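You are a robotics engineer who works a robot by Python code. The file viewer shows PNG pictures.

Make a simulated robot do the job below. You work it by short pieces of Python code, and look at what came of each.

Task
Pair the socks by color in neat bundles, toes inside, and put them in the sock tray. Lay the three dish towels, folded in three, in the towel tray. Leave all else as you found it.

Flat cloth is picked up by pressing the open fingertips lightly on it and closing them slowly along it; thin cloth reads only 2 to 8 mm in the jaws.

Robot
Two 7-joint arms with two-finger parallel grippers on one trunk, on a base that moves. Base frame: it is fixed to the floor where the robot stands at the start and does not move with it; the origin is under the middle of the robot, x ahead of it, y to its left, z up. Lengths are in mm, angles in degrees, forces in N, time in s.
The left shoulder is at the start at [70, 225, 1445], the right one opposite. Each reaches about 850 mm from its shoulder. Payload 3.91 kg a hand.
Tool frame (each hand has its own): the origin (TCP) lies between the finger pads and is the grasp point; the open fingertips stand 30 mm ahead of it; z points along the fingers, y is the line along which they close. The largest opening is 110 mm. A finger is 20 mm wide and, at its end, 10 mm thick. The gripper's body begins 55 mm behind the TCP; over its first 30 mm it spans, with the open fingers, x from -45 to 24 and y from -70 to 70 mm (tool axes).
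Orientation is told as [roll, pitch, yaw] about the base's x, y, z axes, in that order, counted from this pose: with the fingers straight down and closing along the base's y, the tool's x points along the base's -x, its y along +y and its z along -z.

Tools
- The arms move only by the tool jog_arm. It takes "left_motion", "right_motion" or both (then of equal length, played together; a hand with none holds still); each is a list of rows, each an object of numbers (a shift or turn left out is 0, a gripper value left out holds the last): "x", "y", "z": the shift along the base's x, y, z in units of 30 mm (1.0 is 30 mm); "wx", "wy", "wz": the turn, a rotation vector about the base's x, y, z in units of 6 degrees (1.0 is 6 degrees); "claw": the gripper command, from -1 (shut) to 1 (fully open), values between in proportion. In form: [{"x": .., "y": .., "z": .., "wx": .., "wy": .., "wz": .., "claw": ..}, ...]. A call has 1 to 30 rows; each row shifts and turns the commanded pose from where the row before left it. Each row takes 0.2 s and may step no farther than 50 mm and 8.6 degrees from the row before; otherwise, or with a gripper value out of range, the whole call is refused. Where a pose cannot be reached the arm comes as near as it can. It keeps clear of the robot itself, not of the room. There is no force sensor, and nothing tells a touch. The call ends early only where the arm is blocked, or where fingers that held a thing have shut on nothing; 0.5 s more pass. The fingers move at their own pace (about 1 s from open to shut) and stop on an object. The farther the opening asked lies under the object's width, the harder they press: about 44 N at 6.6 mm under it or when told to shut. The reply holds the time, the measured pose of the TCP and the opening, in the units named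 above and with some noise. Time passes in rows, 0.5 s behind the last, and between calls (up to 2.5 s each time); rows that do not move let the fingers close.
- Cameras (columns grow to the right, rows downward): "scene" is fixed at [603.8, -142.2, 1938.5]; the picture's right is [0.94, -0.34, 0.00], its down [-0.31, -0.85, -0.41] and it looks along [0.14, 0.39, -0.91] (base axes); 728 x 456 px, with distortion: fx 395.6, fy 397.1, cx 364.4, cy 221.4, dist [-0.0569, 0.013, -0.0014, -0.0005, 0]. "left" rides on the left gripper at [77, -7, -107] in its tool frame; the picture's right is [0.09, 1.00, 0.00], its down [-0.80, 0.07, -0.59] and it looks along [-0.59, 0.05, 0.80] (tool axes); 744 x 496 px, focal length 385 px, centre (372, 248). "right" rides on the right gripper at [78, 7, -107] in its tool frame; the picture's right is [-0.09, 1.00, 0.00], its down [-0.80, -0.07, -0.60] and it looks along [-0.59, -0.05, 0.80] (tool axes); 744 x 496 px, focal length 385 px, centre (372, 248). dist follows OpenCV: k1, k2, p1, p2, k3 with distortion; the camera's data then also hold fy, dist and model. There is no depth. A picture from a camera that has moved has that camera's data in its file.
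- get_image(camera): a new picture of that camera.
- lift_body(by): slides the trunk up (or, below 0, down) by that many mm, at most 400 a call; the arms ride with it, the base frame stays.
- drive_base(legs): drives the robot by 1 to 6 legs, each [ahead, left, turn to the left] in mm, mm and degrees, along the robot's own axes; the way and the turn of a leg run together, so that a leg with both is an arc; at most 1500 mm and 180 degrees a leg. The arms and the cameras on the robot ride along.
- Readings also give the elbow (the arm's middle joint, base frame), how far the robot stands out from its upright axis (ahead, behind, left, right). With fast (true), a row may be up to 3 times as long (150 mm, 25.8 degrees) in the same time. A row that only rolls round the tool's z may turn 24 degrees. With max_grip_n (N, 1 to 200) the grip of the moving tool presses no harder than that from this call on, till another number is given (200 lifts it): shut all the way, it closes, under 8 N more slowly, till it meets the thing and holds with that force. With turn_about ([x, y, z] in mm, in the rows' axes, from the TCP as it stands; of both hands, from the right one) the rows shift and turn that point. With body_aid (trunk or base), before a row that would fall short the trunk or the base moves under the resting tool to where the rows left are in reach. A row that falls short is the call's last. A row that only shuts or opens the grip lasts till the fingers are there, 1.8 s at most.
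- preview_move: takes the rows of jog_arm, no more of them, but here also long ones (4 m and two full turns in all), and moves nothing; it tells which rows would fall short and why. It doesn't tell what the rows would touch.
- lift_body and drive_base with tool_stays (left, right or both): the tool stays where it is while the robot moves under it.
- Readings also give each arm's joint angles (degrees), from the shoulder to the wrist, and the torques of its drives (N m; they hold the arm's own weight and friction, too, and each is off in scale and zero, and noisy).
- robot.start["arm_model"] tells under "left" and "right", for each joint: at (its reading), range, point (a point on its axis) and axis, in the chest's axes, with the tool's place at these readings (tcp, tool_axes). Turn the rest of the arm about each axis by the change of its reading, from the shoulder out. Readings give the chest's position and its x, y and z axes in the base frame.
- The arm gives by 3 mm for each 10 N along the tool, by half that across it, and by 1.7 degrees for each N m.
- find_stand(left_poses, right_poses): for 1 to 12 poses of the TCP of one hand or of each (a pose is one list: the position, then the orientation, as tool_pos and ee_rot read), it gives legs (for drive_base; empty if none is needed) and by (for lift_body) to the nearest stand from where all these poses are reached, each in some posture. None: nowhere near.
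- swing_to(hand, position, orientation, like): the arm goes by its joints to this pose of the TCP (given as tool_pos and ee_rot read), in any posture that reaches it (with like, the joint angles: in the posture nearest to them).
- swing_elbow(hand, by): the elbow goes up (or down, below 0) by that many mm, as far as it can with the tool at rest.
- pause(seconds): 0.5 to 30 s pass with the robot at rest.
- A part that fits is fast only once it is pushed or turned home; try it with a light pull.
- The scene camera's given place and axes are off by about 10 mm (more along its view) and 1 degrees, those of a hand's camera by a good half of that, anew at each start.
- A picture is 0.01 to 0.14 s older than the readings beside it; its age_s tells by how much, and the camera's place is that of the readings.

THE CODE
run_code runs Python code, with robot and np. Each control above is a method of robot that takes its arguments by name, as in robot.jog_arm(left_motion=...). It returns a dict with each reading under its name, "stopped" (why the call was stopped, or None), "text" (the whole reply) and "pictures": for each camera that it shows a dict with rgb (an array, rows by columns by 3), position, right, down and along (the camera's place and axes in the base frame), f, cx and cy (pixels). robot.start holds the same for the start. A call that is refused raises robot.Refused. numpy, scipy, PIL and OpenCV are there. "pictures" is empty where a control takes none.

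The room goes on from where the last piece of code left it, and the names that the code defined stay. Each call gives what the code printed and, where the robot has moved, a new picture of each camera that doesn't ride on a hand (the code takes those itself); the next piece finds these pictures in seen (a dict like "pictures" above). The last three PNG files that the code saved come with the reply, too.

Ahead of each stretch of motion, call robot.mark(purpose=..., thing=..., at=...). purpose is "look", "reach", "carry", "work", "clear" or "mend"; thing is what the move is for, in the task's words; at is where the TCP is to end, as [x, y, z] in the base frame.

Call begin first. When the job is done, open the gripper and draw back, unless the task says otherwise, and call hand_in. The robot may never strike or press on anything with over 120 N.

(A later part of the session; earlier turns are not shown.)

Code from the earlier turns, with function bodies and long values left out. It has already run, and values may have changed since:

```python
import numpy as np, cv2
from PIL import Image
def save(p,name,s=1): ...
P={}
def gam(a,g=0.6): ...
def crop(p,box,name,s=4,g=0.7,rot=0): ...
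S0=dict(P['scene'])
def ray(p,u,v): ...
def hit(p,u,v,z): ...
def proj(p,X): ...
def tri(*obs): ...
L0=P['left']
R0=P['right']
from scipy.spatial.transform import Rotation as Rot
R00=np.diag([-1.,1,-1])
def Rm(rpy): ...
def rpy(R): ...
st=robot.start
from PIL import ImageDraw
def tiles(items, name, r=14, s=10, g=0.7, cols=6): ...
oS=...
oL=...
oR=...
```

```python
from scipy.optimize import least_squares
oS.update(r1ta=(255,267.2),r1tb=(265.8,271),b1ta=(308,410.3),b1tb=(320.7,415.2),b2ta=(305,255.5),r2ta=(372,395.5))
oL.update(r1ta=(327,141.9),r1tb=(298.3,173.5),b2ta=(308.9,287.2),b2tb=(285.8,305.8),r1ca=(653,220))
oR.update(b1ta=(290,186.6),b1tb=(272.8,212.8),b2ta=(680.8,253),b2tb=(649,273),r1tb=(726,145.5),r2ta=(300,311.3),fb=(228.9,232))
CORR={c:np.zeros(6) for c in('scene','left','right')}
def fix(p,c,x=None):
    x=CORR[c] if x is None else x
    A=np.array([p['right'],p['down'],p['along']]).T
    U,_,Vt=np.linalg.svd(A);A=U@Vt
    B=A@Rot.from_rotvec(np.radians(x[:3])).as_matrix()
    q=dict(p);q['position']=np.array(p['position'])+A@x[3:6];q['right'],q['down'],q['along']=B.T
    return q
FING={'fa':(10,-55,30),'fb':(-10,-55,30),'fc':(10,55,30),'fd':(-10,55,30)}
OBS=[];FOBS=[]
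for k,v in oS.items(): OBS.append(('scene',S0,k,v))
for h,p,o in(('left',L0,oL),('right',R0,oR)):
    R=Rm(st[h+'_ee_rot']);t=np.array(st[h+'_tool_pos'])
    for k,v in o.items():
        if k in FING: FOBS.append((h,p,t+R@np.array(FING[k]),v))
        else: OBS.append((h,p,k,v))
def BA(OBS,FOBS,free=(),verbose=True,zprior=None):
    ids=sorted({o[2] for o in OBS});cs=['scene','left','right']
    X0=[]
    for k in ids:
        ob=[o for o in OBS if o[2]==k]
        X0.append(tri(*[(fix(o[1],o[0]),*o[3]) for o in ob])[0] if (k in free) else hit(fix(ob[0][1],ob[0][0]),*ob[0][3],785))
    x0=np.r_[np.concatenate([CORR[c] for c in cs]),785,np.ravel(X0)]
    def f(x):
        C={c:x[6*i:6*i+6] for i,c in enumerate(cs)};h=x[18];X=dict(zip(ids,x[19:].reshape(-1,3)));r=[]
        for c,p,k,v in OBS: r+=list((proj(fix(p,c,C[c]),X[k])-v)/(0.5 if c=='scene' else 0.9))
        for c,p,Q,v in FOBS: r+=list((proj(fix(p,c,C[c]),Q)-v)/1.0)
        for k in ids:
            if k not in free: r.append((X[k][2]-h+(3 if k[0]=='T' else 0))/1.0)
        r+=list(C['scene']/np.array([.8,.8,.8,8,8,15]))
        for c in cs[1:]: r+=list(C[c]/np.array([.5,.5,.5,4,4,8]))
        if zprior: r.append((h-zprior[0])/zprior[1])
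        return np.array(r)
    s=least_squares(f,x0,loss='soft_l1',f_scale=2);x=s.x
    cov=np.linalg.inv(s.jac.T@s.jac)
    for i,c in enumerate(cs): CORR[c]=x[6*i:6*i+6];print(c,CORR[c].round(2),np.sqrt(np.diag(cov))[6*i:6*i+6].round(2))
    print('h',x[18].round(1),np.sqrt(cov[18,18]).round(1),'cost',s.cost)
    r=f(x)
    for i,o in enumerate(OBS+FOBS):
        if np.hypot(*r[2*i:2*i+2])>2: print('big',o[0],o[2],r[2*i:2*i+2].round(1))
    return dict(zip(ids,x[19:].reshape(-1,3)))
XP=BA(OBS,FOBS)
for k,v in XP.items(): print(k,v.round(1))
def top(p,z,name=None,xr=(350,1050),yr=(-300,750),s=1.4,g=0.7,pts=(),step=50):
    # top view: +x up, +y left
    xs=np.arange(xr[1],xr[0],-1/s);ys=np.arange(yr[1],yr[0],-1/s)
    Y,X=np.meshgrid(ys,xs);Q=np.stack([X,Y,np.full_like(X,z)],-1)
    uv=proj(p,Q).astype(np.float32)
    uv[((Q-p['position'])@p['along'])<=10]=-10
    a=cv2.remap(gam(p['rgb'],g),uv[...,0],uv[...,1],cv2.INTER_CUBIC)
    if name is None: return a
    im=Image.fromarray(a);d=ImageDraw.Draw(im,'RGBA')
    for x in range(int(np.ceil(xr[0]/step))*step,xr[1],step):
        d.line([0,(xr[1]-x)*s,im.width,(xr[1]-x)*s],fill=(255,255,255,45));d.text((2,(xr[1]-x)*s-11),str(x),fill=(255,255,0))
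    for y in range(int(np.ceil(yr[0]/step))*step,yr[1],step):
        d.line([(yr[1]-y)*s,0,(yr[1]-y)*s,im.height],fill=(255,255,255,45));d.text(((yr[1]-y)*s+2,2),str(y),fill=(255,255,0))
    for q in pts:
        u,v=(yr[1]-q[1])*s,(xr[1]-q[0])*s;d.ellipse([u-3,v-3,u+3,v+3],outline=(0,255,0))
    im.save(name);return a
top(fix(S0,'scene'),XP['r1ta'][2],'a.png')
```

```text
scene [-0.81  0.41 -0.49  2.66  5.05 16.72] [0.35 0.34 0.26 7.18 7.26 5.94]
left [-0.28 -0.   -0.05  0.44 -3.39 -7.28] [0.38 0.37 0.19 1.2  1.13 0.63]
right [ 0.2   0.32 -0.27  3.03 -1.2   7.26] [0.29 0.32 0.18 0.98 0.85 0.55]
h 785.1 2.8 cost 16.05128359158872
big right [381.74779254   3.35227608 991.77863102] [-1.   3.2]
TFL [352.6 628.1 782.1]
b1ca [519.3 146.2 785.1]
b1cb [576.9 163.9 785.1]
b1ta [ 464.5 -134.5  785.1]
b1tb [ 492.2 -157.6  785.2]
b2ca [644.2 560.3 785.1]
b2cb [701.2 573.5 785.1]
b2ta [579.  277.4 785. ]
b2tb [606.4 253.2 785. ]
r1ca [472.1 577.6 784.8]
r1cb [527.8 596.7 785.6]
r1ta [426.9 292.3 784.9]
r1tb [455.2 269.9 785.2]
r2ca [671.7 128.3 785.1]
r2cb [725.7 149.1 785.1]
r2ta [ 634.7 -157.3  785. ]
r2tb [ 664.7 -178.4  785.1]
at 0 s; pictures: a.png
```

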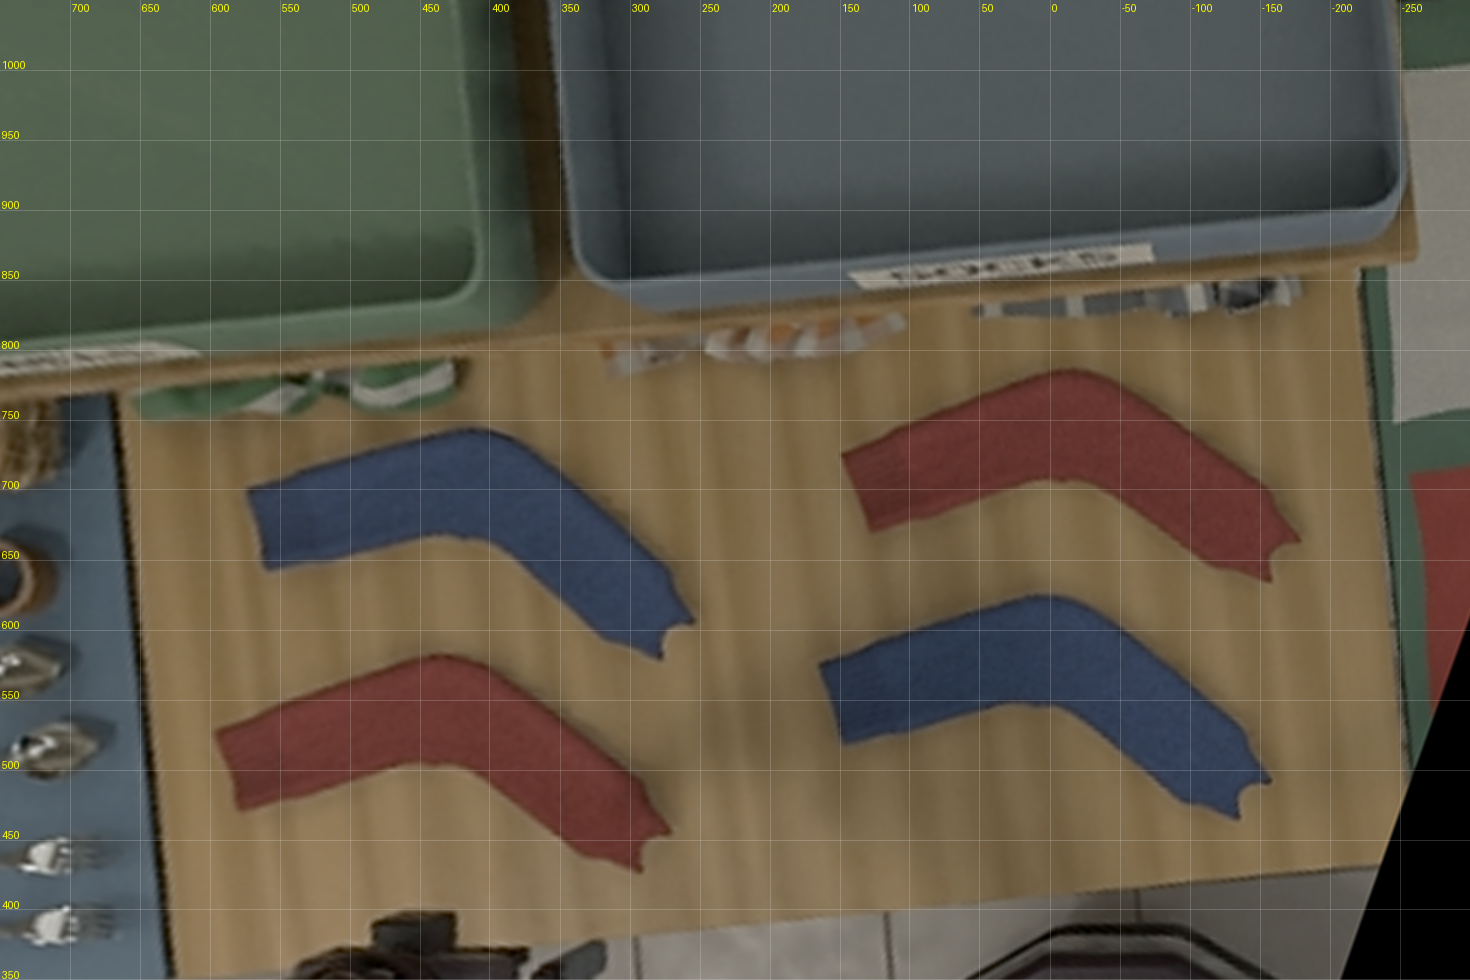

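```python
AM=robot.start['arm_model']
def FK(h,q,cp,cA):
    m=AM[h];R=np.eye(3);t=np.zeros(3);pts=[];axs=[]
    for i in range(7):
        p=np.array(m['point'][i]);a=np.array(m['axis'][i]);a=a/np.linalg.norm(a)
        pts.append(R@p+t);axs.append(R@a)
        Ri=Rot.from_rotvec(a*np.radians(q[i]-m['at'][i])).as_matrix()
        t=t+R@(p-Ri@p);R=R@Ri
    tcp=R@np.array(m['tcp'])+t;Rt=R@np.array(m['tool_axes']).T
    C=np.array(cA).T;cp=np.array(cp)
    return cp+C@tcp,C@Rt,np.array([cp+C@p for p in pts]),np.array([C@a for a in axs])
def chest(x,y,hd,z):
    return np.array([x,y,z]),Rot.from_euler('z',hd,degrees=True).as_matrix().T
def IK(h,pos,R,cp,cA,q0=None,w=0.02):
    m=AM[h];q0=np.array(m['at'] if q0 is None else q0,float);lo,hi=np.array(m['range']).T
    def f(q):
        t,Rt,_,_=FK(h,q,cp,cA)
        return np.r_[t-pos,np.degrees(Rot.from_matrix(Rt@R.T).as_rotvec())*3,w*(q-q0)]
    s=least_squares(f,np.clip(q0,lo+3.1,hi-3.1),bounds=(lo+3,hi-3));r=f(s.x)
    return s.x,np.linalg.norm(r[:3]),np.linalg.norm(r[3:6])/3
Sf=fix(S0,'scene')
for z in (1200,1300,1400,1500): print('chest front',z,hit(Sf,43,400,z).round())
for z in (200,300,400): print('base front',z,hit(Sf,276,400,z).round(),'col',hit(Sf,165,397,z).round())
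for n,(u,v) in dict(tR1=(1143,975),tL1=(812,345),wallblue=(800,55),wallgreen=(1325,930)).items():
    print(n,hit(Sf,u/2.5,v/2.5,782).round())
for z in (1100,1130,1160,1190):
    print(z,[hit(Sf,u/2.5,v/2.5,z).round()[:2] for u,v in [(1170,1006),(1483,830),(1215,400),(900,490)]])
tests={'left':[((700,125,812),0),((500,570,812),0),((675,550,812),0),((550,140,812),0),((770,640,812),0),((800,310,812),0),((835,45,812),0)],
'right':[((665,-140,812),0),((460,300,812),0),((610,290,812),0),((495,-120,812),0),((780,430,812),0),((820,110,812),0),((850,-170,812),0)]}
for stand in [(153,168,5.3,1220),(183,171,5.3,1220)]:
    cp,cA=chest(*stand);print(stand)
    for h in tests:
        for pos,yaw in tests[h]:
            q,e,er=IK(h,np.array(pos),Rm([0,0,yaw]),cp,cA)
            print(h,pos,q.round(),round(e),round(er),FK(h,q,cp,cA)[2][3].round())
```

```text
chest front 1200 [  90.   24. 1200.]
chest front 1300 [1.62e+02 1.00e+00 1.30e+03]
chest front 1400 [ 234.  -22. 1400.]
chest front 1500 [ 305.  -44. 1500.]
base front 200 [281. -53. 200.] col [-143.  104.  200.]
base front 300 [300. -58. 300.] col [-99.  90. 300.]
base front 400 [319. -63. 400.] col [-56.  76. 400.]
tR1 [ 855. -224.  782.]
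tL1 [764. 666. 782.]
wallblue [ 917. 1218.  782.]
wallgreen [1063. -253.  782.]
1100 [array([ 796., -228.]), array([1099., -200.]), array([1074.,  248.]), array([749., 258.])]
1130 [array([ 789., -225.]), array([1081., -198.]), array([1057.,  234.]), array([744., 244.])]
1160 [array([ 782., -222.]), array([1063., -196.]), array([1040.,  220.]), array([739., 229.])]
1190 [array([ 775., -219.]), array([1045., -194.]), array([1023.,  206.]), array([733., 214.])]
(153, 168, 5.3, 1220)
left (700, 125, 812) [ 40. -20. -22.  46. -37. -90.  61.] 0 0 [ 402.  306. 1019.]
left (500, 570, 812) [  -4.   -2.   24.  111.    0. -106.  -30.] 0 0 [195. 395. 920.]
left (675, 550, 812) [  24.    5.   11.   76.    1. -101.  -19.] 0 0 [334. 441. 956.]
left (550, 140, 812) [  11.   -7.  -45.   92.   12. -105.   28.] 0 0 [271. 356. 932.]
left (770, 640, 812) [ 59.  15.   9.  18.   0. -79. -23.] 0 0 [ 448.  503. 1090.]
left (800, 310, 812) [ 52. -12.  -8.  31.   8. -84.   1.] 0 0 [ 447.  356. 1056.]
left (835, 45, 812) [ 57. -20. -37.  25. -34. -55.  68.] 59 21 [ 449.  306. 1082.]
right (665, -140, 812) [  12.    2.   19.   93.   -6. -105.   -8.] 0 0 [321. -62. 931.]
right (460, 300, 812) [   6.   -6.  -55.   97.    6. -105.   54.] 0 0 [279.  -2. 926.]
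right (610, 290, 812) [  20.  -15.  -36.   75.    5. -100.   39.] 0 0 [348.  47. 957.]
right (495, -120, 812) [ -20.   -7.   19.  125.   -0. -104.  -15.] 0 0 [154. -27. 933.]
right (780, 430, 812) [ 56. -20. -41.  28. -37. -53.  85.] 58 22 [ 466.   86. 1077.]
right (820, 110, 812) [ 50.  -7.  -7.  36.  -4. -86.  19.] 0 0 [ 476.   12. 1044.]
right (850, -170, 812) [ 60.  15.   7.  17.  -6. -78.  -6.] 0 0 [ 507. -107. 1094.]
(183, 171, 5.3, 1220)
left (700, 125, 812) [ 29. -20. -34.  61.  16. -96.  17.] 0 0 [390. 303. 986.]
left (500, 570, 812) [  -9.   -4.   26.  116.    0. -106.  -32.] 0 0 [202. 384. 921.]
left (675, 550, 812) [  18.    4.   12.   84.    1. -103.  -19.] 0 0 [338. 437. 943.]
left (550, 140, 812) [   7.   -4.  -48.   97.   11. -105.   32.] 0 0 [284. 370. 927.]
left (770, 640, 812) [ 45.  13.  13.  42.  -1. -89. -23.] 0 0 [ 441.  495. 1030.]
left (800, 310, 812) [ 42. -10. -12.  48.  10. -91.   1.] 0 0 [ 444.  362. 1014.]
left (835, 45, 812) [ 55. -20. -38.  28. -38. -57.  73.] 48 18 [ 476.  309. 1076.]
right (665, -140, 812) [   6.    1.   20.   99.   -5. -106.  -10.] 0 0 [324. -55. 924.]
right (460, 300, 812) [   4.   -3.  -58.  101.    6. -106.   57.] 0 0 [298. -12. 923.]
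right (610, 290, 812) [  16.  -12.  -39.   82.    5. -102.   41.] 0 0 [359.  37. 946.]
right (495, -120, 812) [ -26.  -10.   21.  130.    0. -102.  -18.] 0 0 [156. -12. 944.]
right (780, 430, 812) [ 54. -20. -43.  30. -42. -56.  91.] 47 19 [ 493.   89. 1072.]
right (820, 110, 812) [ 40.  -7.  -8.  52.  -3. -92.  19.] 0 0 [ 474.    9. 1007.]
right (850, -170, 812) [ 46.  14.  12.  41. -12. -88.  -2.] 0 0 [ 498. -103. 1032.]
at 0 s; pictures: none, as the robot has not moved
```

```python
from scipy.interpolate import CubicHermiteSpline, PchipInterpolator
LAST=dict(robot.start);CMD={}
def sync(r=None,hands=('left','right')):
    r=LAST if r is None else r
    for h in hands:
        w=CMD[h][2] if h in CMD else 110
        CMD[h]=[np.array(r[h+'_tool_pos'],float),Rm(r[h+'_ee_rot']),w]
sync()
def show(r):
    print('t',r['time_s'],'stopped',r['stopped'],'base',r['robot x, y, heading'],'chest',r['chest position'])
    for h in('left','right'):
        print(' ',h,r[h+'_tool_pos'],r[h+'_ee_rot'],'w',r[h+'_width'],'err',(np.array(r[h+'_tool_pos'])-CMD[h][0]).round(1),'q',r[h+'_joint angles'],'elb',r[h+'_elbow'])
def upd(r,resync=False):
    global LAST
    LAST=r
    if resync: sync(r)
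    show(r);return r
PICS={}
def snap(c,n=1,key=None):
    rs=[robot.get_image(camera=c) for i in range(n)]
    p=dict(rs[-1]['pictures'][c]);p['cam']=c
    if n>1:
        p['rgb']=np.mean([r['pictures'][c]['rgb'] for r in rs],0).astype(np.uint8)
        for k in('position','right','down','along'): p[k]=np.mean([r['pictures'][c][k] for r in rs],0)
    if key: PICS[key]=p
    return p
def F(p): return fix(p,p['cam'])
S0['cam']='scene';L0['cam']='left';R0['cam']='right'
def view(p,name,s=1.5,g=0.8):
    im=Image.fromarray(gam(p['rgb'],g));im=im.resize((int(im.width*s),int(im.height*s)),Image.BICUBIC);im.save(name)
robot.mark(purpose='reach',thing='socks',at=[520,530,959])
r=upd(robot.drive_base(legs=[[171,162,5.3]]),True)
print(r['text'])
r=upd(robot.lift_body(by=-185,tool_stays='both'),True)
L1=snap('left',3);R1=snap('right',3);view(L1,'a.png');view(R1,'b.png')
```

```text
t 2.4 stopped None base [163.1, 169.6, 5.0] chest [166.6, 172.1, 1444.8]
  left [529.2, 529.1, 958.8] [-0.1, 0.2, 5.2] w 109.9 err [0. 0. 0.] q [-7.6, -2.0, 16.0, 101.9, 2.7, -94.1, -18.9] elb [192.0, 393.0, 1145.0]
  right [537.8, 153.0, 1021.6] [0.0, 0.2, 5.2] w 109.9 err [0. 0. 0.] q [-4.7, 2.8, -30.0, 109.6, 0.5, -104.1, 29.6] elb [246.0, -53.0, 1144.0]
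time_s: 2.4
left_tool_pos: [529.2, 529.1, 958.8]
left_ee_rot: [-0.1, 0.2, 5.2]
left_width: 109.9
left_joint angles: [-7.6, -2.0, 16.0, 101.9, 2.7, -94.1, -18.9]
left_joint torques: [5.82, 1.06, 0.54, 8.78, -0.11, -0.01, -0.07]
left_elbow: [192.0, 393.0, 1145.0]
right_tool_pos: [537.8, 153.0, 1021.6]
right_ee_rot: [0.0, 0.2, 5.2]
right_width: 109.9
right_joint angles: [-4.7, 2.8, -30.0, 109.6, 0.5, -104.1, 29.6]
right_joint torques: [6.57, -3.49, -0.16, 8.32, 0.05, -0.03, 0.04]
right_elbow: [246.0, -53.0, 1144.0]
trunk travel left (down, up): [-940.0, 0.0]
robot x, y, heading: [163.1, 169.6, 5.0]
stands out: [440.0, 260.0, 400.0, 300.0]
chest position: [166.6, 172.1, 1444.8]
chest axes: [[0.9959, 0.0902, -0.003], [-0.0902, 0.9959, -0.0014], [0.0029, 0.0016, 1.0]]
t 3.1 stopped None base [163.0, 169.6, 5.0] chest [165.8, 170.9, 1441.9]
  left [528.9, 528.1, 959.4] [-0.1, 0.1, 5.1] w 109.9 err [0. 0. 0.] q [-7.6, -1.9, 15.7, 102.3, 3.7, -94.6, -19.6] elb [192.0, 394.0, 1142.0]
  right [537.3, 152.0, 1021.9] [0.0, 0.1, 5.2] w 109.9 err [0. 0. 0.] q [-4.6, 2.7, -30.0, 109.9, 0.5, -104.6, 29.6] elb [246.0, -53.0, 1141.0]
at 3 s; pictures: scene, a.png, b.png
```

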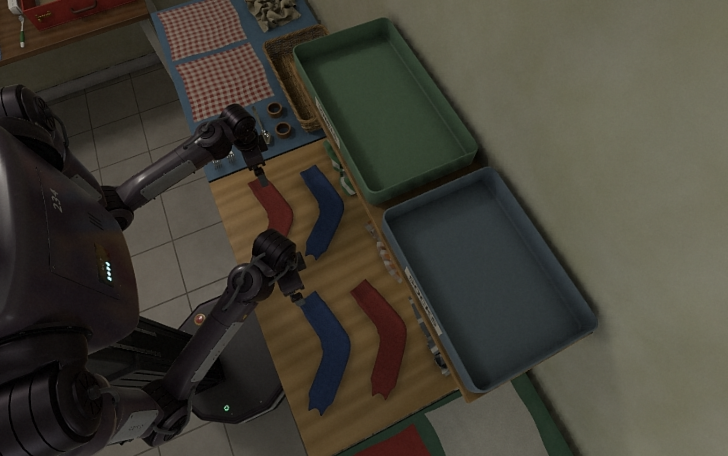

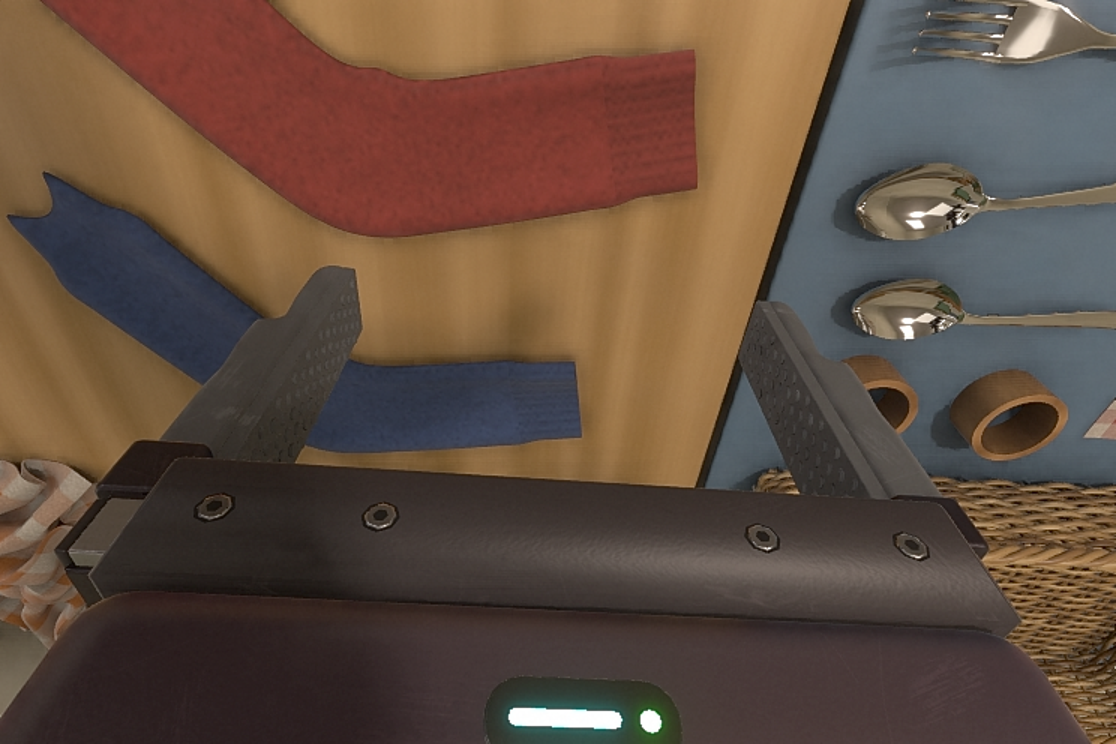

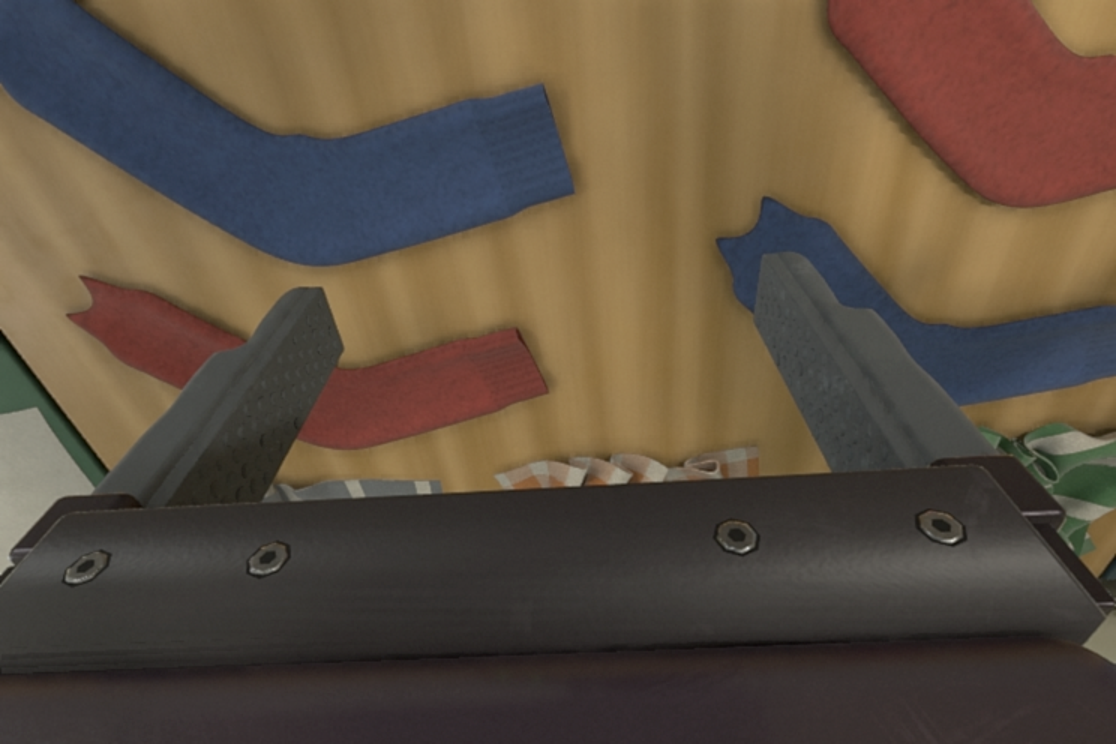

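```python
print(r['text'])
oL1={'r1ca':(463,33),'r1cb':(464.3,125),'b2ca':(383.7,241),'b2cb':(387,290.7),'b2ta':(29.5,114.5),'b2tb':(4.5,143.7)}
oR1={'b1ca':(362,56),'b1cb':(382.3,129),'r2ca':(344.3,218),'r2cb':(365.7,261.3),'r2ta':(52.5,183.3),'r2tb':(44,209.7),'b2ta':(509.3,130.5),'b2tb':(477,159)}
tiles([(L1,*v) for v in oL1.values()]+[(R1,*v) for v in oR1.values()],'a.png',r=10,s=12)
for k,v in oL1.items(): print(k,(proj(F(L1),XP[k])-v).round(1))
for k,v in oR1.items(): print(k,(proj(F(R1),XP[k])-v).round(1))
```

```text
time_s: 3.1
left_tool_pos: [528.9, 528.1, 959.4]
left_ee_rot: [-0.1, 0.1, 5.1]
left_width: 109.9
left_joint angles: [-7.6, -1.9, 15.7, 102.3, 3.7, -94.6, -19.6]
left_joint torques: [5.88, 1.52, 0.48, 8.12, 0.01, 0.07, -0.03]
left_elbow: [192.0, 394.0, 1142.0]
left hand out of reach, approached as far as the arm can: row 1
right_tool_pos: [537.3, 152.0, 1021.9]
right_ee_rot: [0.0, 0.1, 5.2]
right_width: 109.9
right_joint angles: [-4.6, 2.7, -30.0, 109.9, 0.5, -104.6, 29.6]
right_joint torques: [6.95, -3.74, -0.1, 7.84, 0.02, 0.06, -0.01]
right_elbow: [246.0, -53.0, 1141.0]
trunk travel left (down, up): [-936.0, 4.0]
robot x, y, heading: [163.0, 169.6, 5.0]
stands out: [440.0, 260.0, 390.0, 300.0]
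chest position: [165.8, 170.9, 1441.9]
chest axes: [[0.9959, 0.0901, -0.0024], [-0.0901, 0.9959, -0.0007], [0.0023, 0.0009, 1.0]]
r1ca [-1.1  0.1]
r1cb [-1.3 -2.5]
b2ca [ 0.3 -0.4]
b2cb [-1.3 -2.6]
b2ta [-6.5 -1.6]
b2tb [-2.8 -1. ]
b1ca [-3.  -2.1]
b1cb [-2.6 -2.7]
r2ca [-1.4 -0.4]
r2cb [-2.5 -2. ]
r2ta [-7.1 -1. ]
r2tb [-5.2 -0.6]
b2ta [-2.  -0.6]
b2tb [-2.2 -0.2]
at 3 s; pictures: a.png
```

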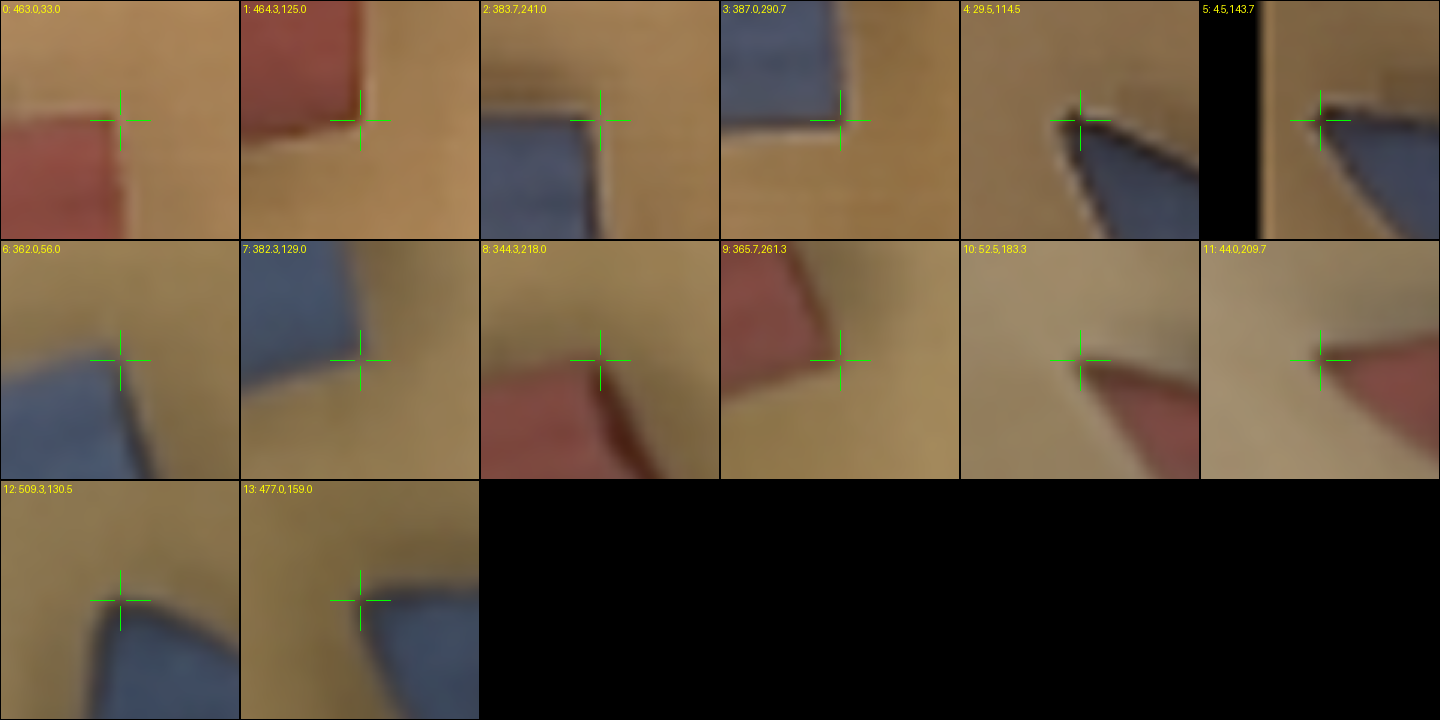

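```python
oL1.update(r1ca=(462.3,32.5),b2ca=(383,240.7),b2cb=(387.3,291),b2ta=(28.3,114),b2tb=(4,143.3))
oR1.update(b1ca=(361.3,55.3),b1cb=(382.5,128.7),b2ta=(508.5,130.7),b2tb=(477,158.5),r2tb=(43.5,209.2))
for k,v in oL1.items(): OBS.append(('left',L1,k,v))
for k,v in oR1.items(): OBS.append(('right',R1,k,v))
XP=BA(OBS,FOBS)
for k,v in XP.items(): print(k,v.round(1))
def rows_for(h,wps,start=None):
    # wps: list of (k, pos|None, R|rpy|None, width|None); k = row index at which it is passed
    p0,Rs,w0=start or CMD[h]
    ks=[0];ps=[np.array(p0,float)];Rr=[Rs];ws=[w0]
    for k,p,R,w in wps:
        ks.append(k);ps.append(ps[-1] if p is None else np.array(p,float))
        Rr.append(Rr[-1] if R is None else (Rm(R) if np.ndim(R)==1 else np.array(R)));ws.append(ws[-1] if w is None else w)
    ks=np.array(ks,float);t=np.arange(int(ks[-1])+1)
    def ip(v,ease=True):
        v=np.array(v,float)
        if len(ks)==2:
            s=(v[1]-v[0])/ks[1];d=np.array([s,s])*(0.45 if ease else 1)
        else:
            d=PchipInterpolator(ks,v).derivative()(ks)
            d[0]=(v[1]-v[0])/(ks[1]-ks[0])*(0.45 if ease else 1);d[-1]=(v[-1]-v[-2])/(ks[-1]-ks[-2])*(0.45 if ease else 1)
        return CubicHermiteSpline(ks,v,d)(t)
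    Pp=ip(ps);W=np.interp(t,ks,ws)
    rv=[Rot.from_matrix(Rr[i+1]@Rr[i].T).as_rotvec() for i in range(len(ks)-1)]
    cum=np.r_[0,np.cumsum([np.linalg.norm(v) for v in rv])];sv=ip(cum);RR=[]
    for tt,s in zip(t,sv):
        i=min(np.searchsorted(ks,tt,side='right')-1,len(rv)-1);n=cum[i+1]-cum[i]
        RR.append(Rot.from_rotvec(rv[i]*((s-cum[i])/n if n>1e-9 else 0)).as_matrix()@Rr[i])
    rows=[]
    for i in range(1,len(t)):
        d=(Pp[i]-Pp[i-1])/30;w=np.degrees(Rot.from_matrix(RR[i]@RR[i-1].T).as_rotvec())/6
        rows.append(dict(x=d[0],y=d[1],z=d[2],wx=w[0],wy=w[1],wz=w[2],claw=float(np.clip(W[i]/55-1,-1,1))))
    rows=[{k:round(float(v),5) for k,v in r.items()} for r in rows]
    return rows,[[Pp[i],RR[i],W[i]] for i in range(1,len(t))]
def build(L=None,R=None):
    out={};tr={}
    for h,w in(('left',L),('right',R)):
        if w: out[h],tr[h]=rows_for(h,w)
    n=max(len(v) for v in out.values())
    for h in out:
        while len(out[h])<n: out[h].append({'claw':out[h][-1]['claw']});tr[h].append(tr[h][-1])
    for h in out:
        ms=max(30*np.linalg.norm([r.get(k,0) for k in 'xyz']) for r in out[h]);mr=max(6*np.linalg.norm([r.get(k,0) for k in('wx','wy','wz')]) for r in out[h])
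        print(h,'rows',n,'max step %.1f mm %.1f deg'%(ms,mr))
    return out,tr,n
def brief(t): return '\n'.join(l for l in t.split('\n') if not any(l.startswith(s) for s in('time_s','left_','right_','trunk travel','robot x','stands out','chest ')))
def preview(L=None,R=None,**kw):
    out,tr,n=build(L,R)
    r=robot.preview_move(**{h+'_motion':out[h][:30] for h in out},**kw);print('preview:',brief(r['text']));return r
def move(L=None,R=None,**kw):
    out,tr,n=build(L,R);assert n<=30
    r=robot.jog_arm(**{h+'_motion':out[h] for h in out},**kw)
    for h in out: CMD[h]=list(tr[h][-1])
    b=brief(r['text']);upd(r)
    if b.strip(): print('NOTE:',b)
    return r
preview(L=[(16,(690,120,880),[0,0,19],45)],R=[(16,(665,-140,880),[0,0,-37],45)])
print(robot.find_stand(left_poses=[[690,120,812,0,0,19],[505,570,830,0,0,19],[675,550,812,0,0,19],[555,135,830,0,0,19]],right_poses=[[665,-140,812,0,0,-37],[460,300,830,0,0,-37],[610,290,812,0,0,-37],[495,-120,830,0,0,-37]])['text'])
```

```text
scene [-0.93  0.52 -0.74  2.42  1.09 11.84] [0.28 0.31 0.18 6.72 6.05 2.88]
left [ 0.05  0.09 -0.1   0.22 -2.51 -6.77] [0.26 0.15 0.12 0.55 0.81 0.6 ]
right [ 0.17 -0.01 -0.52  4.04 -1.3   7.03] [0.25 0.13 0.12 0.45 0.73 0.53]
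h 782.0 0.9 cost 25.94184654424557
big right [381.74779254   3.35227608 991.77863102] [-1.1  3.8]
TFL [352.3 629.3 779. ]
b1ca [520.9 146.4 781.9]
b1cb [579.9 164.9 782. ]
b1ta [ 466.4 -137.1  781.9]
b1tb [ 494.5 -160.4  782.1]
b2ca [645.2 560.3 782.1]
b2cb [704.4 576.3 782.4]
b2ta [580.6 278.  781.2]
b2tb [607.3 253.4 782.1]
r1ca [471.4 578.6 782.4]
r1cb [529.1 599.1 782.4]
r1ta [427.3 292.3 781.7]
r1tb [455.9 269.7 781.9]
r2ca [674.4 128.1 782. ]
r2cb [730.1 150.1 782.2]
r2ta [ 639.  -159.1  781.3]
r2tb [ 668.3 -180.8  782. ]
left rows 16 max step 35.4 mm 1.1 deg
right rows 16 max step 27.7 mm 3.4 deg
preview: left hand would fall short: row 14, 15 (row 14: the arm would meet the robot's body; short by 22.0 mm and 1.0 degrees; the last pose is in reach with the trunk moved by -150.0 mm; with body_aid the robot looks for a place from which the rows are in reach)
legs: [[225.0, -75.0, 0.0], [0.0, 0.0, 15.0]]
by: -100.0
at 3 s; pictures: scene
```

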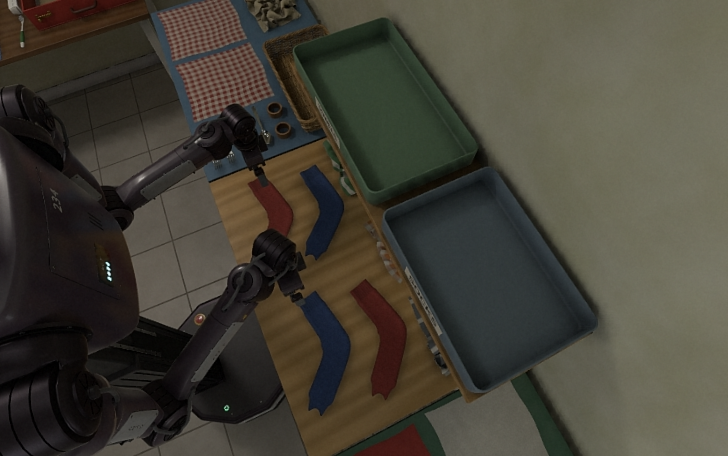

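```python
def U(a): return np.array([np.cos(np.radians(a)),np.sin(np.radians(a))])
def P3(xy,z): return np.array([xy[0],xy[1],z],float)
SK={}
for s in('r1','r2','b1','b2'):
    c=(XP[s+'ca']+XP[s+'cb'])[:2]/2;t=(XP[s+'ta']+XP[s+'tb'])[:2]/2;a=np.degrees(np.arctan2(*(c-t)[::-1]))
    SK[s]=dict(c=c,t=t,a=a,leg=a+30.4,foot=a-27.5);print(s,SK[s])
Lw=[(8,(620,540,1045),[0,0,15.4],36)];Rw=[(8,(600,275,1045),[0,0,-42.5],36)]
pr=preview(L=Lw,R=Rw)
```

```text
r1 {'c': array([500.27120025, 588.84696778]), 't': array([441.5988351, 280.9758048]), 'a': np.float64(79.21027170999888), 'leg': np.float64(109.61027170999887), 'foot': np.float64(51.71027170999888)}
r2 {'c': array([702.28851383, 139.09727784]), 't': array([ 653.62554222, -169.94234946]), 'a': np.float64(81.05138971680952), 'leg': np.float64(111.45138971680953), 'foot': np.float64(53.551389716809524)}
b1 {'c': array([550.37279455, 155.6104792 ]), 't': array([ 480.48240589, -148.71299886]), 'a': np.float64(77.06583548626728), 'leg': np.float64(107.46583548626728), 'foot': np.float64(49.565835486267275)}
b2 {'c': array([674.77407515, 568.29119606]), 't': array([593.95043969, 265.7013653 ]), 'a': np.float64(75.04507115918067), 'leg': np.float64(105.44507115918066), 'foot': np.float64(47.545071159180665)}
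left rows 8 max step 19.7 mm 1.6 deg
right rows 8 max step 22.0 mm 7.5 deg
preview: left hand would fall short: row 4, 5, 6, 7, 8 (row 4: the arm would meet the robot's body; short by 20.0 mm and 2.0 degrees; another posture of the arm reaches the last pose; with body_aid the robot looks for a place from which the rows are in reach)
at 3 s; pictures: scene
```

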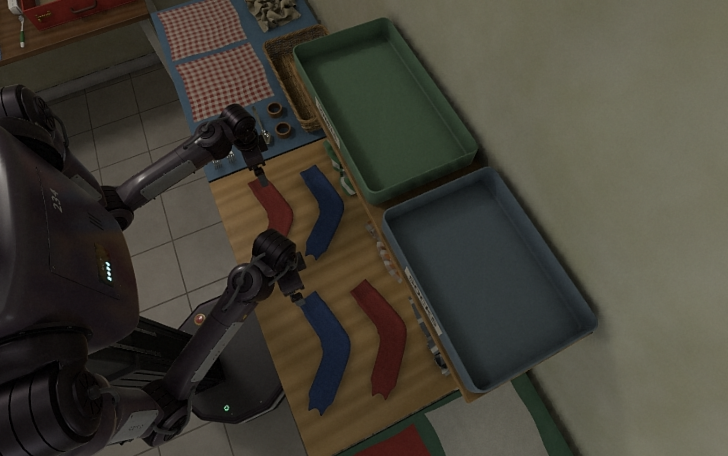

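```python
cp,cA=LAST['chest position'],LAST['chest axes']
def IKe(h,pos,R,cp,cA,j2,q0=None):
    m=AM[h];q0=np.array(LAST[h+'_joint angles'] if q0 is None else q0,float);lo,hi=np.array(m['range']).T
    def f(q):
        t,Rt,_,_=FK(h,q,cp,cA)
        return np.r_[t-pos,np.degrees(Rot.from_matrix(Rt@R.T).as_rotvec())*3,0.3*(q[1]-j2),0.002*(q-q0)]
    s=least_squares(f,np.clip(q0,lo+3.1,hi-3.1),bounds=(lo+3,hi-3));r=f(s.x)
    return s.x,np.linalg.norm(r[:3]),np.linalg.norm(r[3:6])/3
for h,pos,yaw,dz in [('left',(620,540,1045),15,0),('left',(682,541,812),15,-190),('left',(558,128,812),17,-190),('left',(712,113,812),21,-190),('left',(712,113,812),21,-230),('right',(600,275,1045),-42,0),('right',(621,295,812),-42,-190),('right',(466,312,812),-38,-190)]:
    for j2 in(0,15,30):
        c2=np.array(cp)+[0,0,dz]
        q,e,er=IKe(h,np.array(pos),Rm([0,0,yaw]),c2,cA,j2);print(h,pos,dz,q.round(),round(e),FK(h,q,c2,cA)[2][3].round())
```

```text
left (620, 540, 1045) 0 [  12.    0.   18.   94.  -14. -107.    5.] 0 [ 294.  414. 1153.]
left (620, 540, 1045) 0 [  14.   15.   -6.   90.   52. -111.  -38.] 0 [ 295.  483. 1165.]
left (620, 540, 1045) 0 [  15.   17.  -10.   89.   59. -112.  -42.] 0 [ 299.  493. 1170.]
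left (682, 541, 812) -190 [ 22.   4.  16.  73. -21. -97.  15.] 0 [341. 438. 983.]
left (682, 541, 812) -190 [ 26.   5.  -0.  68.  49. -97. -41.] 0 [357. 442. 992.]
left (682, 541, 812) -190 [ 26.   6.  -0.  68.  49. -97. -41.] 0 [357. 442. 992.]
left (558, 128, 812) -190 [  12.   -7.  -51.   86.   30. -100.   34.] 0 [290. 355. 965.]
left (558, 128, 812) -190 [  12.   -7.  -51.   86.   30. -100.   34.] 0 [290. 356. 965.]
left (558, 128, 812) -190 [  12.   -7.  -51.   86.   30. -100.   34.] 1 [290. 356. 965.]
left (712, 113, 812) -190 [ 48. -20. -29.  31. -47. -77.  95.] 1 [ 441.  309. 1080.]
left (712, 113, 812) -190 [ 48. -20. -29.  31. -47. -77.  95.] 1 [ 441.  309. 1080.]
left (712, 113, 812) -190 [ 48. -20. -29.  31. -47. -77.  95.] 1 [ 441.  309. 1080.]
left (712, 113, 812) -230 [ 56. -20. -31.  28. -67. -74. 115.] 1 [ 460.  310. 1069.]
left (712, 113, 812) -230 [ 56. -20. -31.  28. -67. -74. 115.] 1 [ 460.  310. 1069.]
left (712, 113, 812) -230 [ 56. -20. -31.  28. -67. -74. 115.] 1 [ 460.  310. 1069.]
right (600, 275, 1045) 0 [  24.   -9.  -52.   79.   51. -107.   49.] 0 [ 377.   27. 1179.]
right (600, 275, 1045) 0 [  24.   -9.  -52.   79.   51. -107.   49.] 0 [ 377.   26. 1179.]
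right (600, 275, 1045) 0 [  24.   -9.  -52.   79.   51. -107.   48.] 1 [ 378.   26. 1179.]
right (621, 295, 812) -190 [ 20. -15. -36.  71.   2. -95.  84.] 0 [357.  49. 988.]
right (621, 295, 812) -190 [ 20. -15. -36.  71.   2. -95.  84.] 0 [357.  49. 987.]
right (621, 295, 812) -190 [ 20. -15. -36.  71.   2. -95.  84.] 1 [357.  48. 987.]
right (466, 312, 812) -190 [   8.   -5.  -62.   91.   27. -101.   79.] 0 [301.   1. 959.]
right (466, 312, 812) -190 [   8.   -5.  -62.   91.   27. -101.   79.] 0 [301.   1. 959.]
right (466, 312, 812) -190 [   8.   -5.  -62.   91.   27. -101.   79.] 1 [301.   0. 959.]
at 3 s; pictures: none, as the robot has not moved
```

```python
def pv(h,wps,**kw):
    rows,tr=rows_for(h,wps)
    r=robot.preview_move(**{h+'_motion':rows[:30]},**kw);b=brief(r['text']);print(h,[(w[1],w[2]) for w in wps],'->',b);return r
r=pv('left',[(10,(529,528,1059),[0,0,5],110)]);print({k:v for k,v in r.items() if k!='text'})
pv('left',[(10,(629,528,959),[0,0,15],110)])
pv('left',[(10,(629,528,1000),[0,0,15],110)])
pv('left',[(10,(629,528,1000),[0,0,15],36)])
pv('left',[(10,(620,540,1045),[0,0,-30],36)])
pv('left',[(10,(620,540,1045),[0,0,50],36)])
pv('left',[(10,(620,540,1045),[0,-15,15],36)])
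pv('left',[(10,(620,480,1045),[0,0,15],36)])
pv('right',[(10,(537,152,1122),[0,0,5],110)]);
```

```text
left [((529, 528, 1059), [0, 0, 5])] -> left hand would fall short: row 5, 6, 7, 8, 9, 10 (row 5: the arm would meet the robot's body; short by 12.0 mm and 0.0 degrees; another posture of the arm reaches the last pose; with body_aid the robot looks for a place from which the rows are in reach)
{'stopped': None, 'left hand would fall short': "row 5, 6, 7, 8, 9, 10 (row 5: the arm would meet the robot's body; short by 12.0 mm and 0.0 degrees; another posture of the arm reaches the last pose; with body_aid the robot looks for a place from which the rows are in reach)", 'pictures': {}}
left [((629, 528, 959), [0, 0, 15])] -> every row is in reach
left [((629, 528, 1000), [0, 0, 15])] -> left hand would fall short: row 7, 8, 9, 10 (row 7: the arm would meet the robot's body; short by 4.0 mm and 0.0 degrees; another posture of the arm reaches the last pose; with body_aid the robot looks for a place from which the rows are in reach)
left [((629, 528, 1000), [0, 0, 15])] -> left hand would fall short: row 7, 8, 9 (row 7: the arm would meet the robot's body; short by 10.0 mm and 1.0 degrees; another posture of the arm reaches the last pose; with body_aid the robot looks for a place from which the rows are in reach)
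left [((620, 540, 1045), [0, 0, -30])] -> every row is in reach
left [((620, 540, 1045), [0, 0, 50])] -> left hand would fall short: row 3, 4, 5, 6, 7, 8, 9 (row 3: the arm would meet the robot's body; short by 13.0 mm and 5.0 degrees; another posture of the arm reaches the last pose; with body_aid the robot looks for a place from which the rows are in reach)
left [((620, 540, 1045), [0, -15, 15])] -> every row is in reach
left [((620, 480, 1045), [0, 0, 15])] -> left hand would fall short: row 4, 5, 6, 7, 8, 9, 10 (row 4: the arm would meet the robot's body; short by 15.0 mm and 1.0 degrees; another posture of the arm reaches the last pose; with body_aid the robot looks for a place from which the rows are in reach)
right [((537, 152, 1122), [0, 0, 5])] -> right hand would fall short: row 7, 8, 9, 10 (row 7: joint 6 at its end (1 is at the shoulder); short by 12.0 mm and 0.0 degrees; another posture of the arm reaches the last pose; with body_aid the robot looks for a place from which the rows are in reach)
at 3 s; pictures: scene
```

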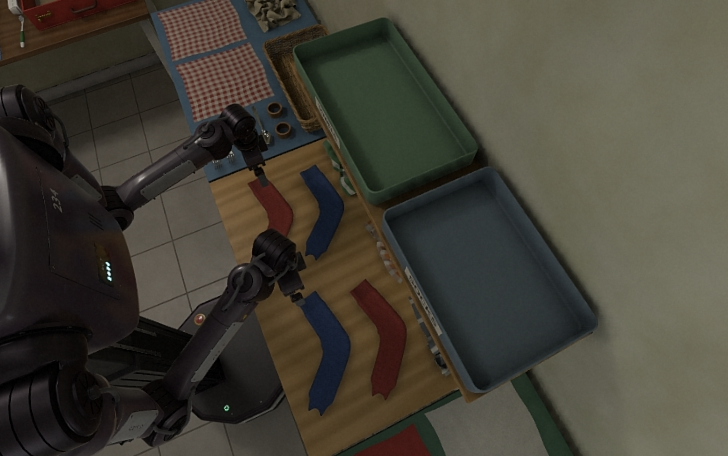

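```python
robot.mark(purpose='reach',thing='blue sock',at=[529,528,859])
r=upd(robot.lift_body(by=-100),True)
L2=snap('left',3);R2=snap('right',3);view(L2,'a.png');view(R2,'b.png')
def cg(s,z,d=28): return P3(SK[s]['c']-d*U(SK[s]['leg']),z)
def tg(s,z,d=40): return P3(SK[s]['t']+d*U(SK[s]['foot']),z)
def cy(s): return [0,0,SK[s]['leg']-90]
def ty(s): return [0,0,SK[s]['foot']-90]
pv('left',[(4,cg('b2',830),cy('b2'),36),(5,cg('b2',810),None,0),(6,cg('b2',860),None,0),(14,cg('b1',880),cy('b1'),0),(16,cg('b1',812),None,0),(19,cg('r2',850),cy('r2'),0),(20,cg('r2',810),None,0),(21,cg('r2',860),None,0),(28,cg('r1',880),cy('r1'),0),(30,cg('r1',812),None,0)])
pv('right',[(6,tg('b2',830),ty('b2'),36),(7,tg('b2',810),None,0),(8,tg('b2',860),None,0),(14,tg('b1',880),ty('b1'),0),(16,tg('b1',812),None,0),(19,tg('r2',850),ty('r2'),0),(20,tg('r2',810),None,0),(21,tg('r2',860),None,0),(28,tg('r1',880),ty('r1'),0),(30,tg('r1',812),None,0)]);
```

```text
t 4.9 stopped None base [163.0, 169.5, 5.0] chest [165.3, 170.8, 1340.3]
  left [528.6, 528.2, 859.7] [-0.1, 0.1, 5.2] w 109.9 err [0. 0. 0.] q [-7.5, -2.0, 16.0, 102.6, 2.7, -94.8, -18.8] elb [192.0, 393.0, 1041.0]
  right [536.8, 152.4, 922.3] [0.1, 0.1, 5.2] w 109.9 err [0. 0. 0.] q [-4.5, 2.7, -30.1, 110.1, 0.6, -104.9, 29.6] elb [247.0, -53.0, 1040.0]
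left [(array([682.23087923, 541.30238221, 830.        ]), [0, 0, np.float64(15.445071159180657)]), (array([682.23087923, 541.30238221, 810.        ]), None), (array([682.23087923, 541.30238221, 860.        ]), None), (array([558.77663225, 128.90138877, 880.        ]), [0, 0, np.float64(17.46583548626728)]), (array([558.77663225, 128.90138877, 812.        ]), None), (array([712.52844199, 113.0368889 , 850.        ]), [0, 0, np.float64(21.45138971680953)]), (array([712.52844199, 113.0368889 , 810.        ]), None), (array([712.52844199, 113.0368889 , 860.        ]), None), (array([509.6685729 , 562.47104339, 880.        ]), [0, 0, np.float64(19.61027170999887)]), (array([509.6685729 , 562.47104339, 812.        ]), None)] -> left hand would fall short: row 12, 13, 14, 15, 16, 17, 18, 19, 20, 21, 22, 23, 26, 27, 28 (row 12: the arm would meet the other arm; short by 39.0 mm and 0.0 degrees; another posture of the arm reaches the last pose; with body_aid the robot looks for a place from which the rows are in reach)
right [(array([620.95084076, 295.2137075 , 830.        ]), [0, 0, np.float64(-42.454928840819335)]), (array([620.95084076, 295.2137075 , 810.        ]), None), (array([620.95084076, 295.2137075 , 860.        ]), None), (array([ 506.42536102, -118.2669305 ,  880.        ]), [0, 0, np.float64(-40.434164513732725)]), (array([ 506.42536102, -118.2669305 ,  812.        ]), None), (array([ 677.38960432, -137.76674764,  850.        ]), [0, 0, np.float64(-36.448610283190476)]), (array([ 677.38960432, -137.76674764,  810.        ]), None), (array([ 677.38960432, -137.76674764,  860.        ]), None), (array([466.38436834, 312.37130356, 880.        ]), [0, 0, np.float64(-38.28972829000112)]), (array([466.38436834, 312.37130356, 812.        ]), None)] -> right hand would fall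 short: row 4, 5, 6, 7, 8, 9, 30 (row 4: the arm would meet the robot's body; short by 20.0 mm and 5.0 degrees; another posture of the arm reaches the last pose; with body_aid the robot looks for a place from which the rows are in reach)
at 5 s; pictures: scene, a.png, b.png
```

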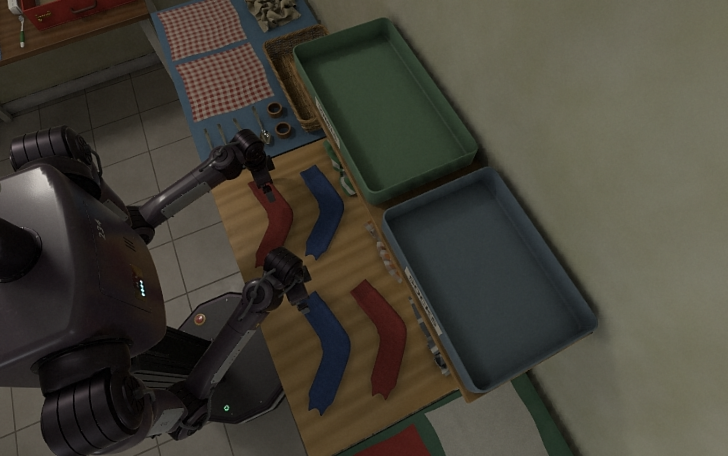

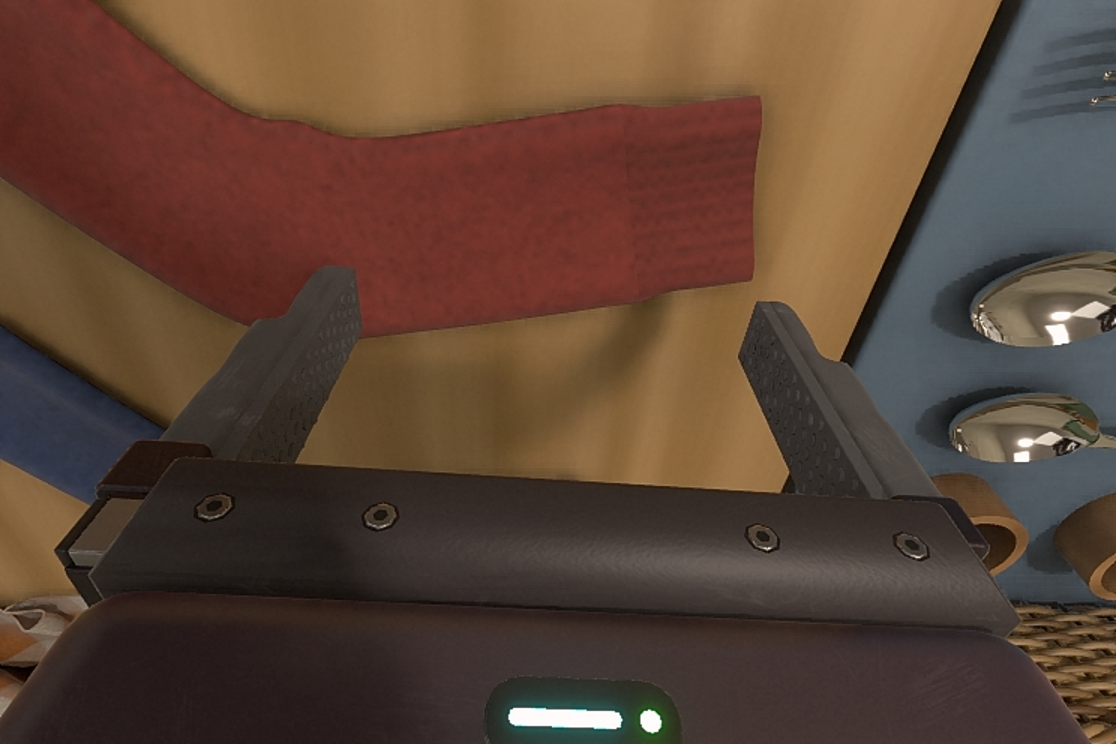

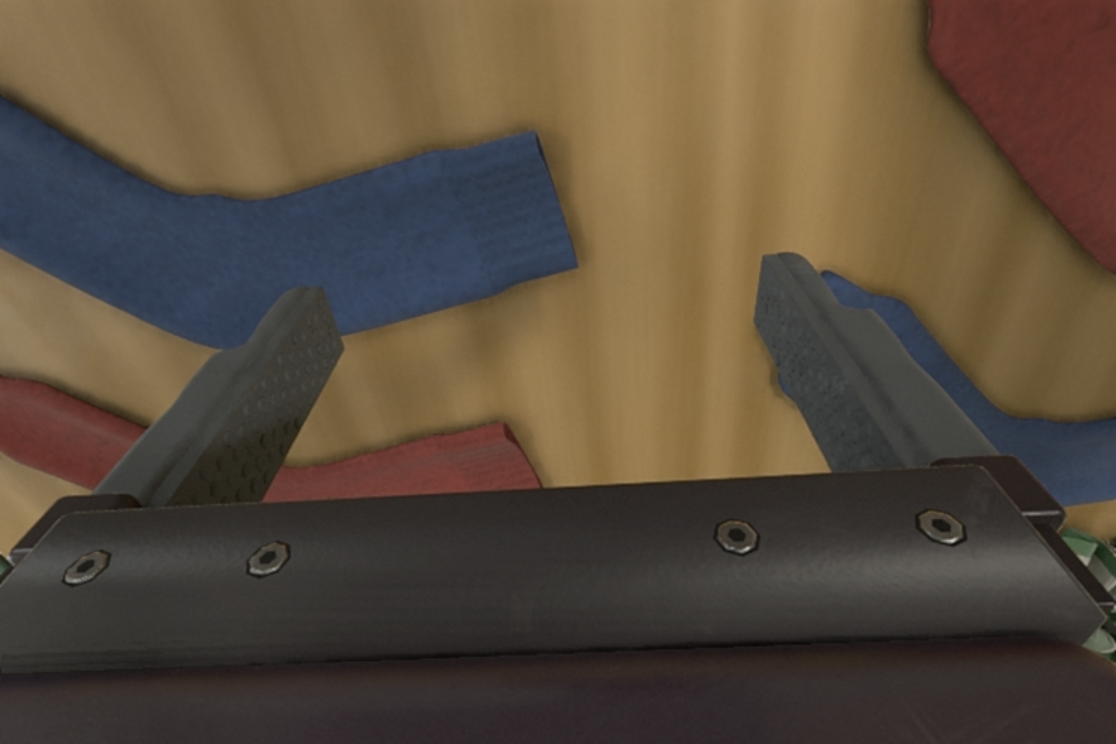

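```python
oL2={'r1ca':(507.3,63.3),'r1cb':(501.5,186.5)};oR2={'b1ca':(357.3,86.3),'b1cb':(385,177.7),'r2ca':(336,280.7)}
tiles([(L2,*v) for v in oL2.values()]+[(R2,*v) for v in oR2.values()],'c.png',r=10,s=12)
for k,v in oL2.items(): OBS.append(('left',L2,k,v))
for k,v in oR2.items(): OBS.append(('right',R2,k,v))
XP=BA(OBS,FOBS)
D=190*np.r_[U(95),0]
Lw=[(9,cg('b2',852)-D-[15,0,0],cy('b2'),36)];Rw=[(9,tg('b2',852)-D-[5,0,0],ty('b2'),36)]
pr=preview(L=Lw,R=Rw)
if 'every row' in pr['text']:
    robot.mark(purpose='reach',thing='blue sock',at=list(cg('b2',852)))
    move(L=Lw,R=Rw)
    r=upd(robot.drive_base(legs=[[0,190,0]]),True)
    L3=snap('left',3);R3=snap('right',3);view(L3,'a.png');view(R3,'b.png')
```

```text
scene [-0.89  0.46 -0.7   3.2   1.77 12.08] [0.28 0.31 0.18 6.74 6.03 2.83]
left [ 0.22  0.3  -0.04 -0.47 -2.06 -6.71] [0.17 0.11 0.11 0.43 0.58 0.59]
right [ 0.32  0.06 -0.5   3.84 -0.89  7.05] [0.18 0.12 0.11 0.42 0.59 0.53]
h 781.6 0.8 cost 28.919909832320293
big right [381.74779254   3.35227608 991.77863102] [-1.1  3.7]
left rows 9 max step 33.2 mm 1.4 deg
right rows 9 max step 18.0 mm 6.7 deg
preview: every row is in reach
left rows 9 max step 33.2 mm 1.4 deg
right rows 9 max step 18.0 mm 6.7 deg
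t 8.7 stopped None base [163.0, 169.5, 5.0] chest [167.2, 170.1, 1341.2]
  left [683.3, 352.0, 851.6] [0.0, 0.0, 15.1] w 36.0 err [-0.5 -0.  -0.4] q [19.7, -6.2, -15.1, 68.7, 38.2, -89.0, -11.9] elb [334.0, 373.0, 1068.0]
  right [632.7, 104.7, 851.8] [-0.2, -0.3, -42.3] w 36.5 err [ 0.2 -1.2 -0.2] q [5.5, -0.8, -21.2, 87.5, 17.4, -93.0, 51.2] elb [299.0, -33.0, 1045.0]
NOTE: left joints allow a turn about the tool's z of: [340.0, -30.0]
right joints allow a turn about the tool's z of: [180.0, -310.0]
t 10.8 stopped None base [143.6, 361.7, 5.2] chest [150.1, 361.0, 1341.2]
  left [666.4, 542.3, 851.6] [0.0, 0.1, 15.6] w 36.0 err [0. 0. 0.] q [19.9, -6.2, -15.2, 68.6, 38.4, -89.1, -11.6] elb [317.0, 563.0, 1068.0]
  right [615.2, 295.3, 851.7] [-0.2, -0.1, -42.3] w 36.5 err [0. 0. 0.] q [5.4, -0.9, -20.9, 87.5, 17.4, -93.0, 51.1] elb [281.0, 158.0, 1045.0]
at 11 s; pictures: scene, c.png, a.png, b.png
```

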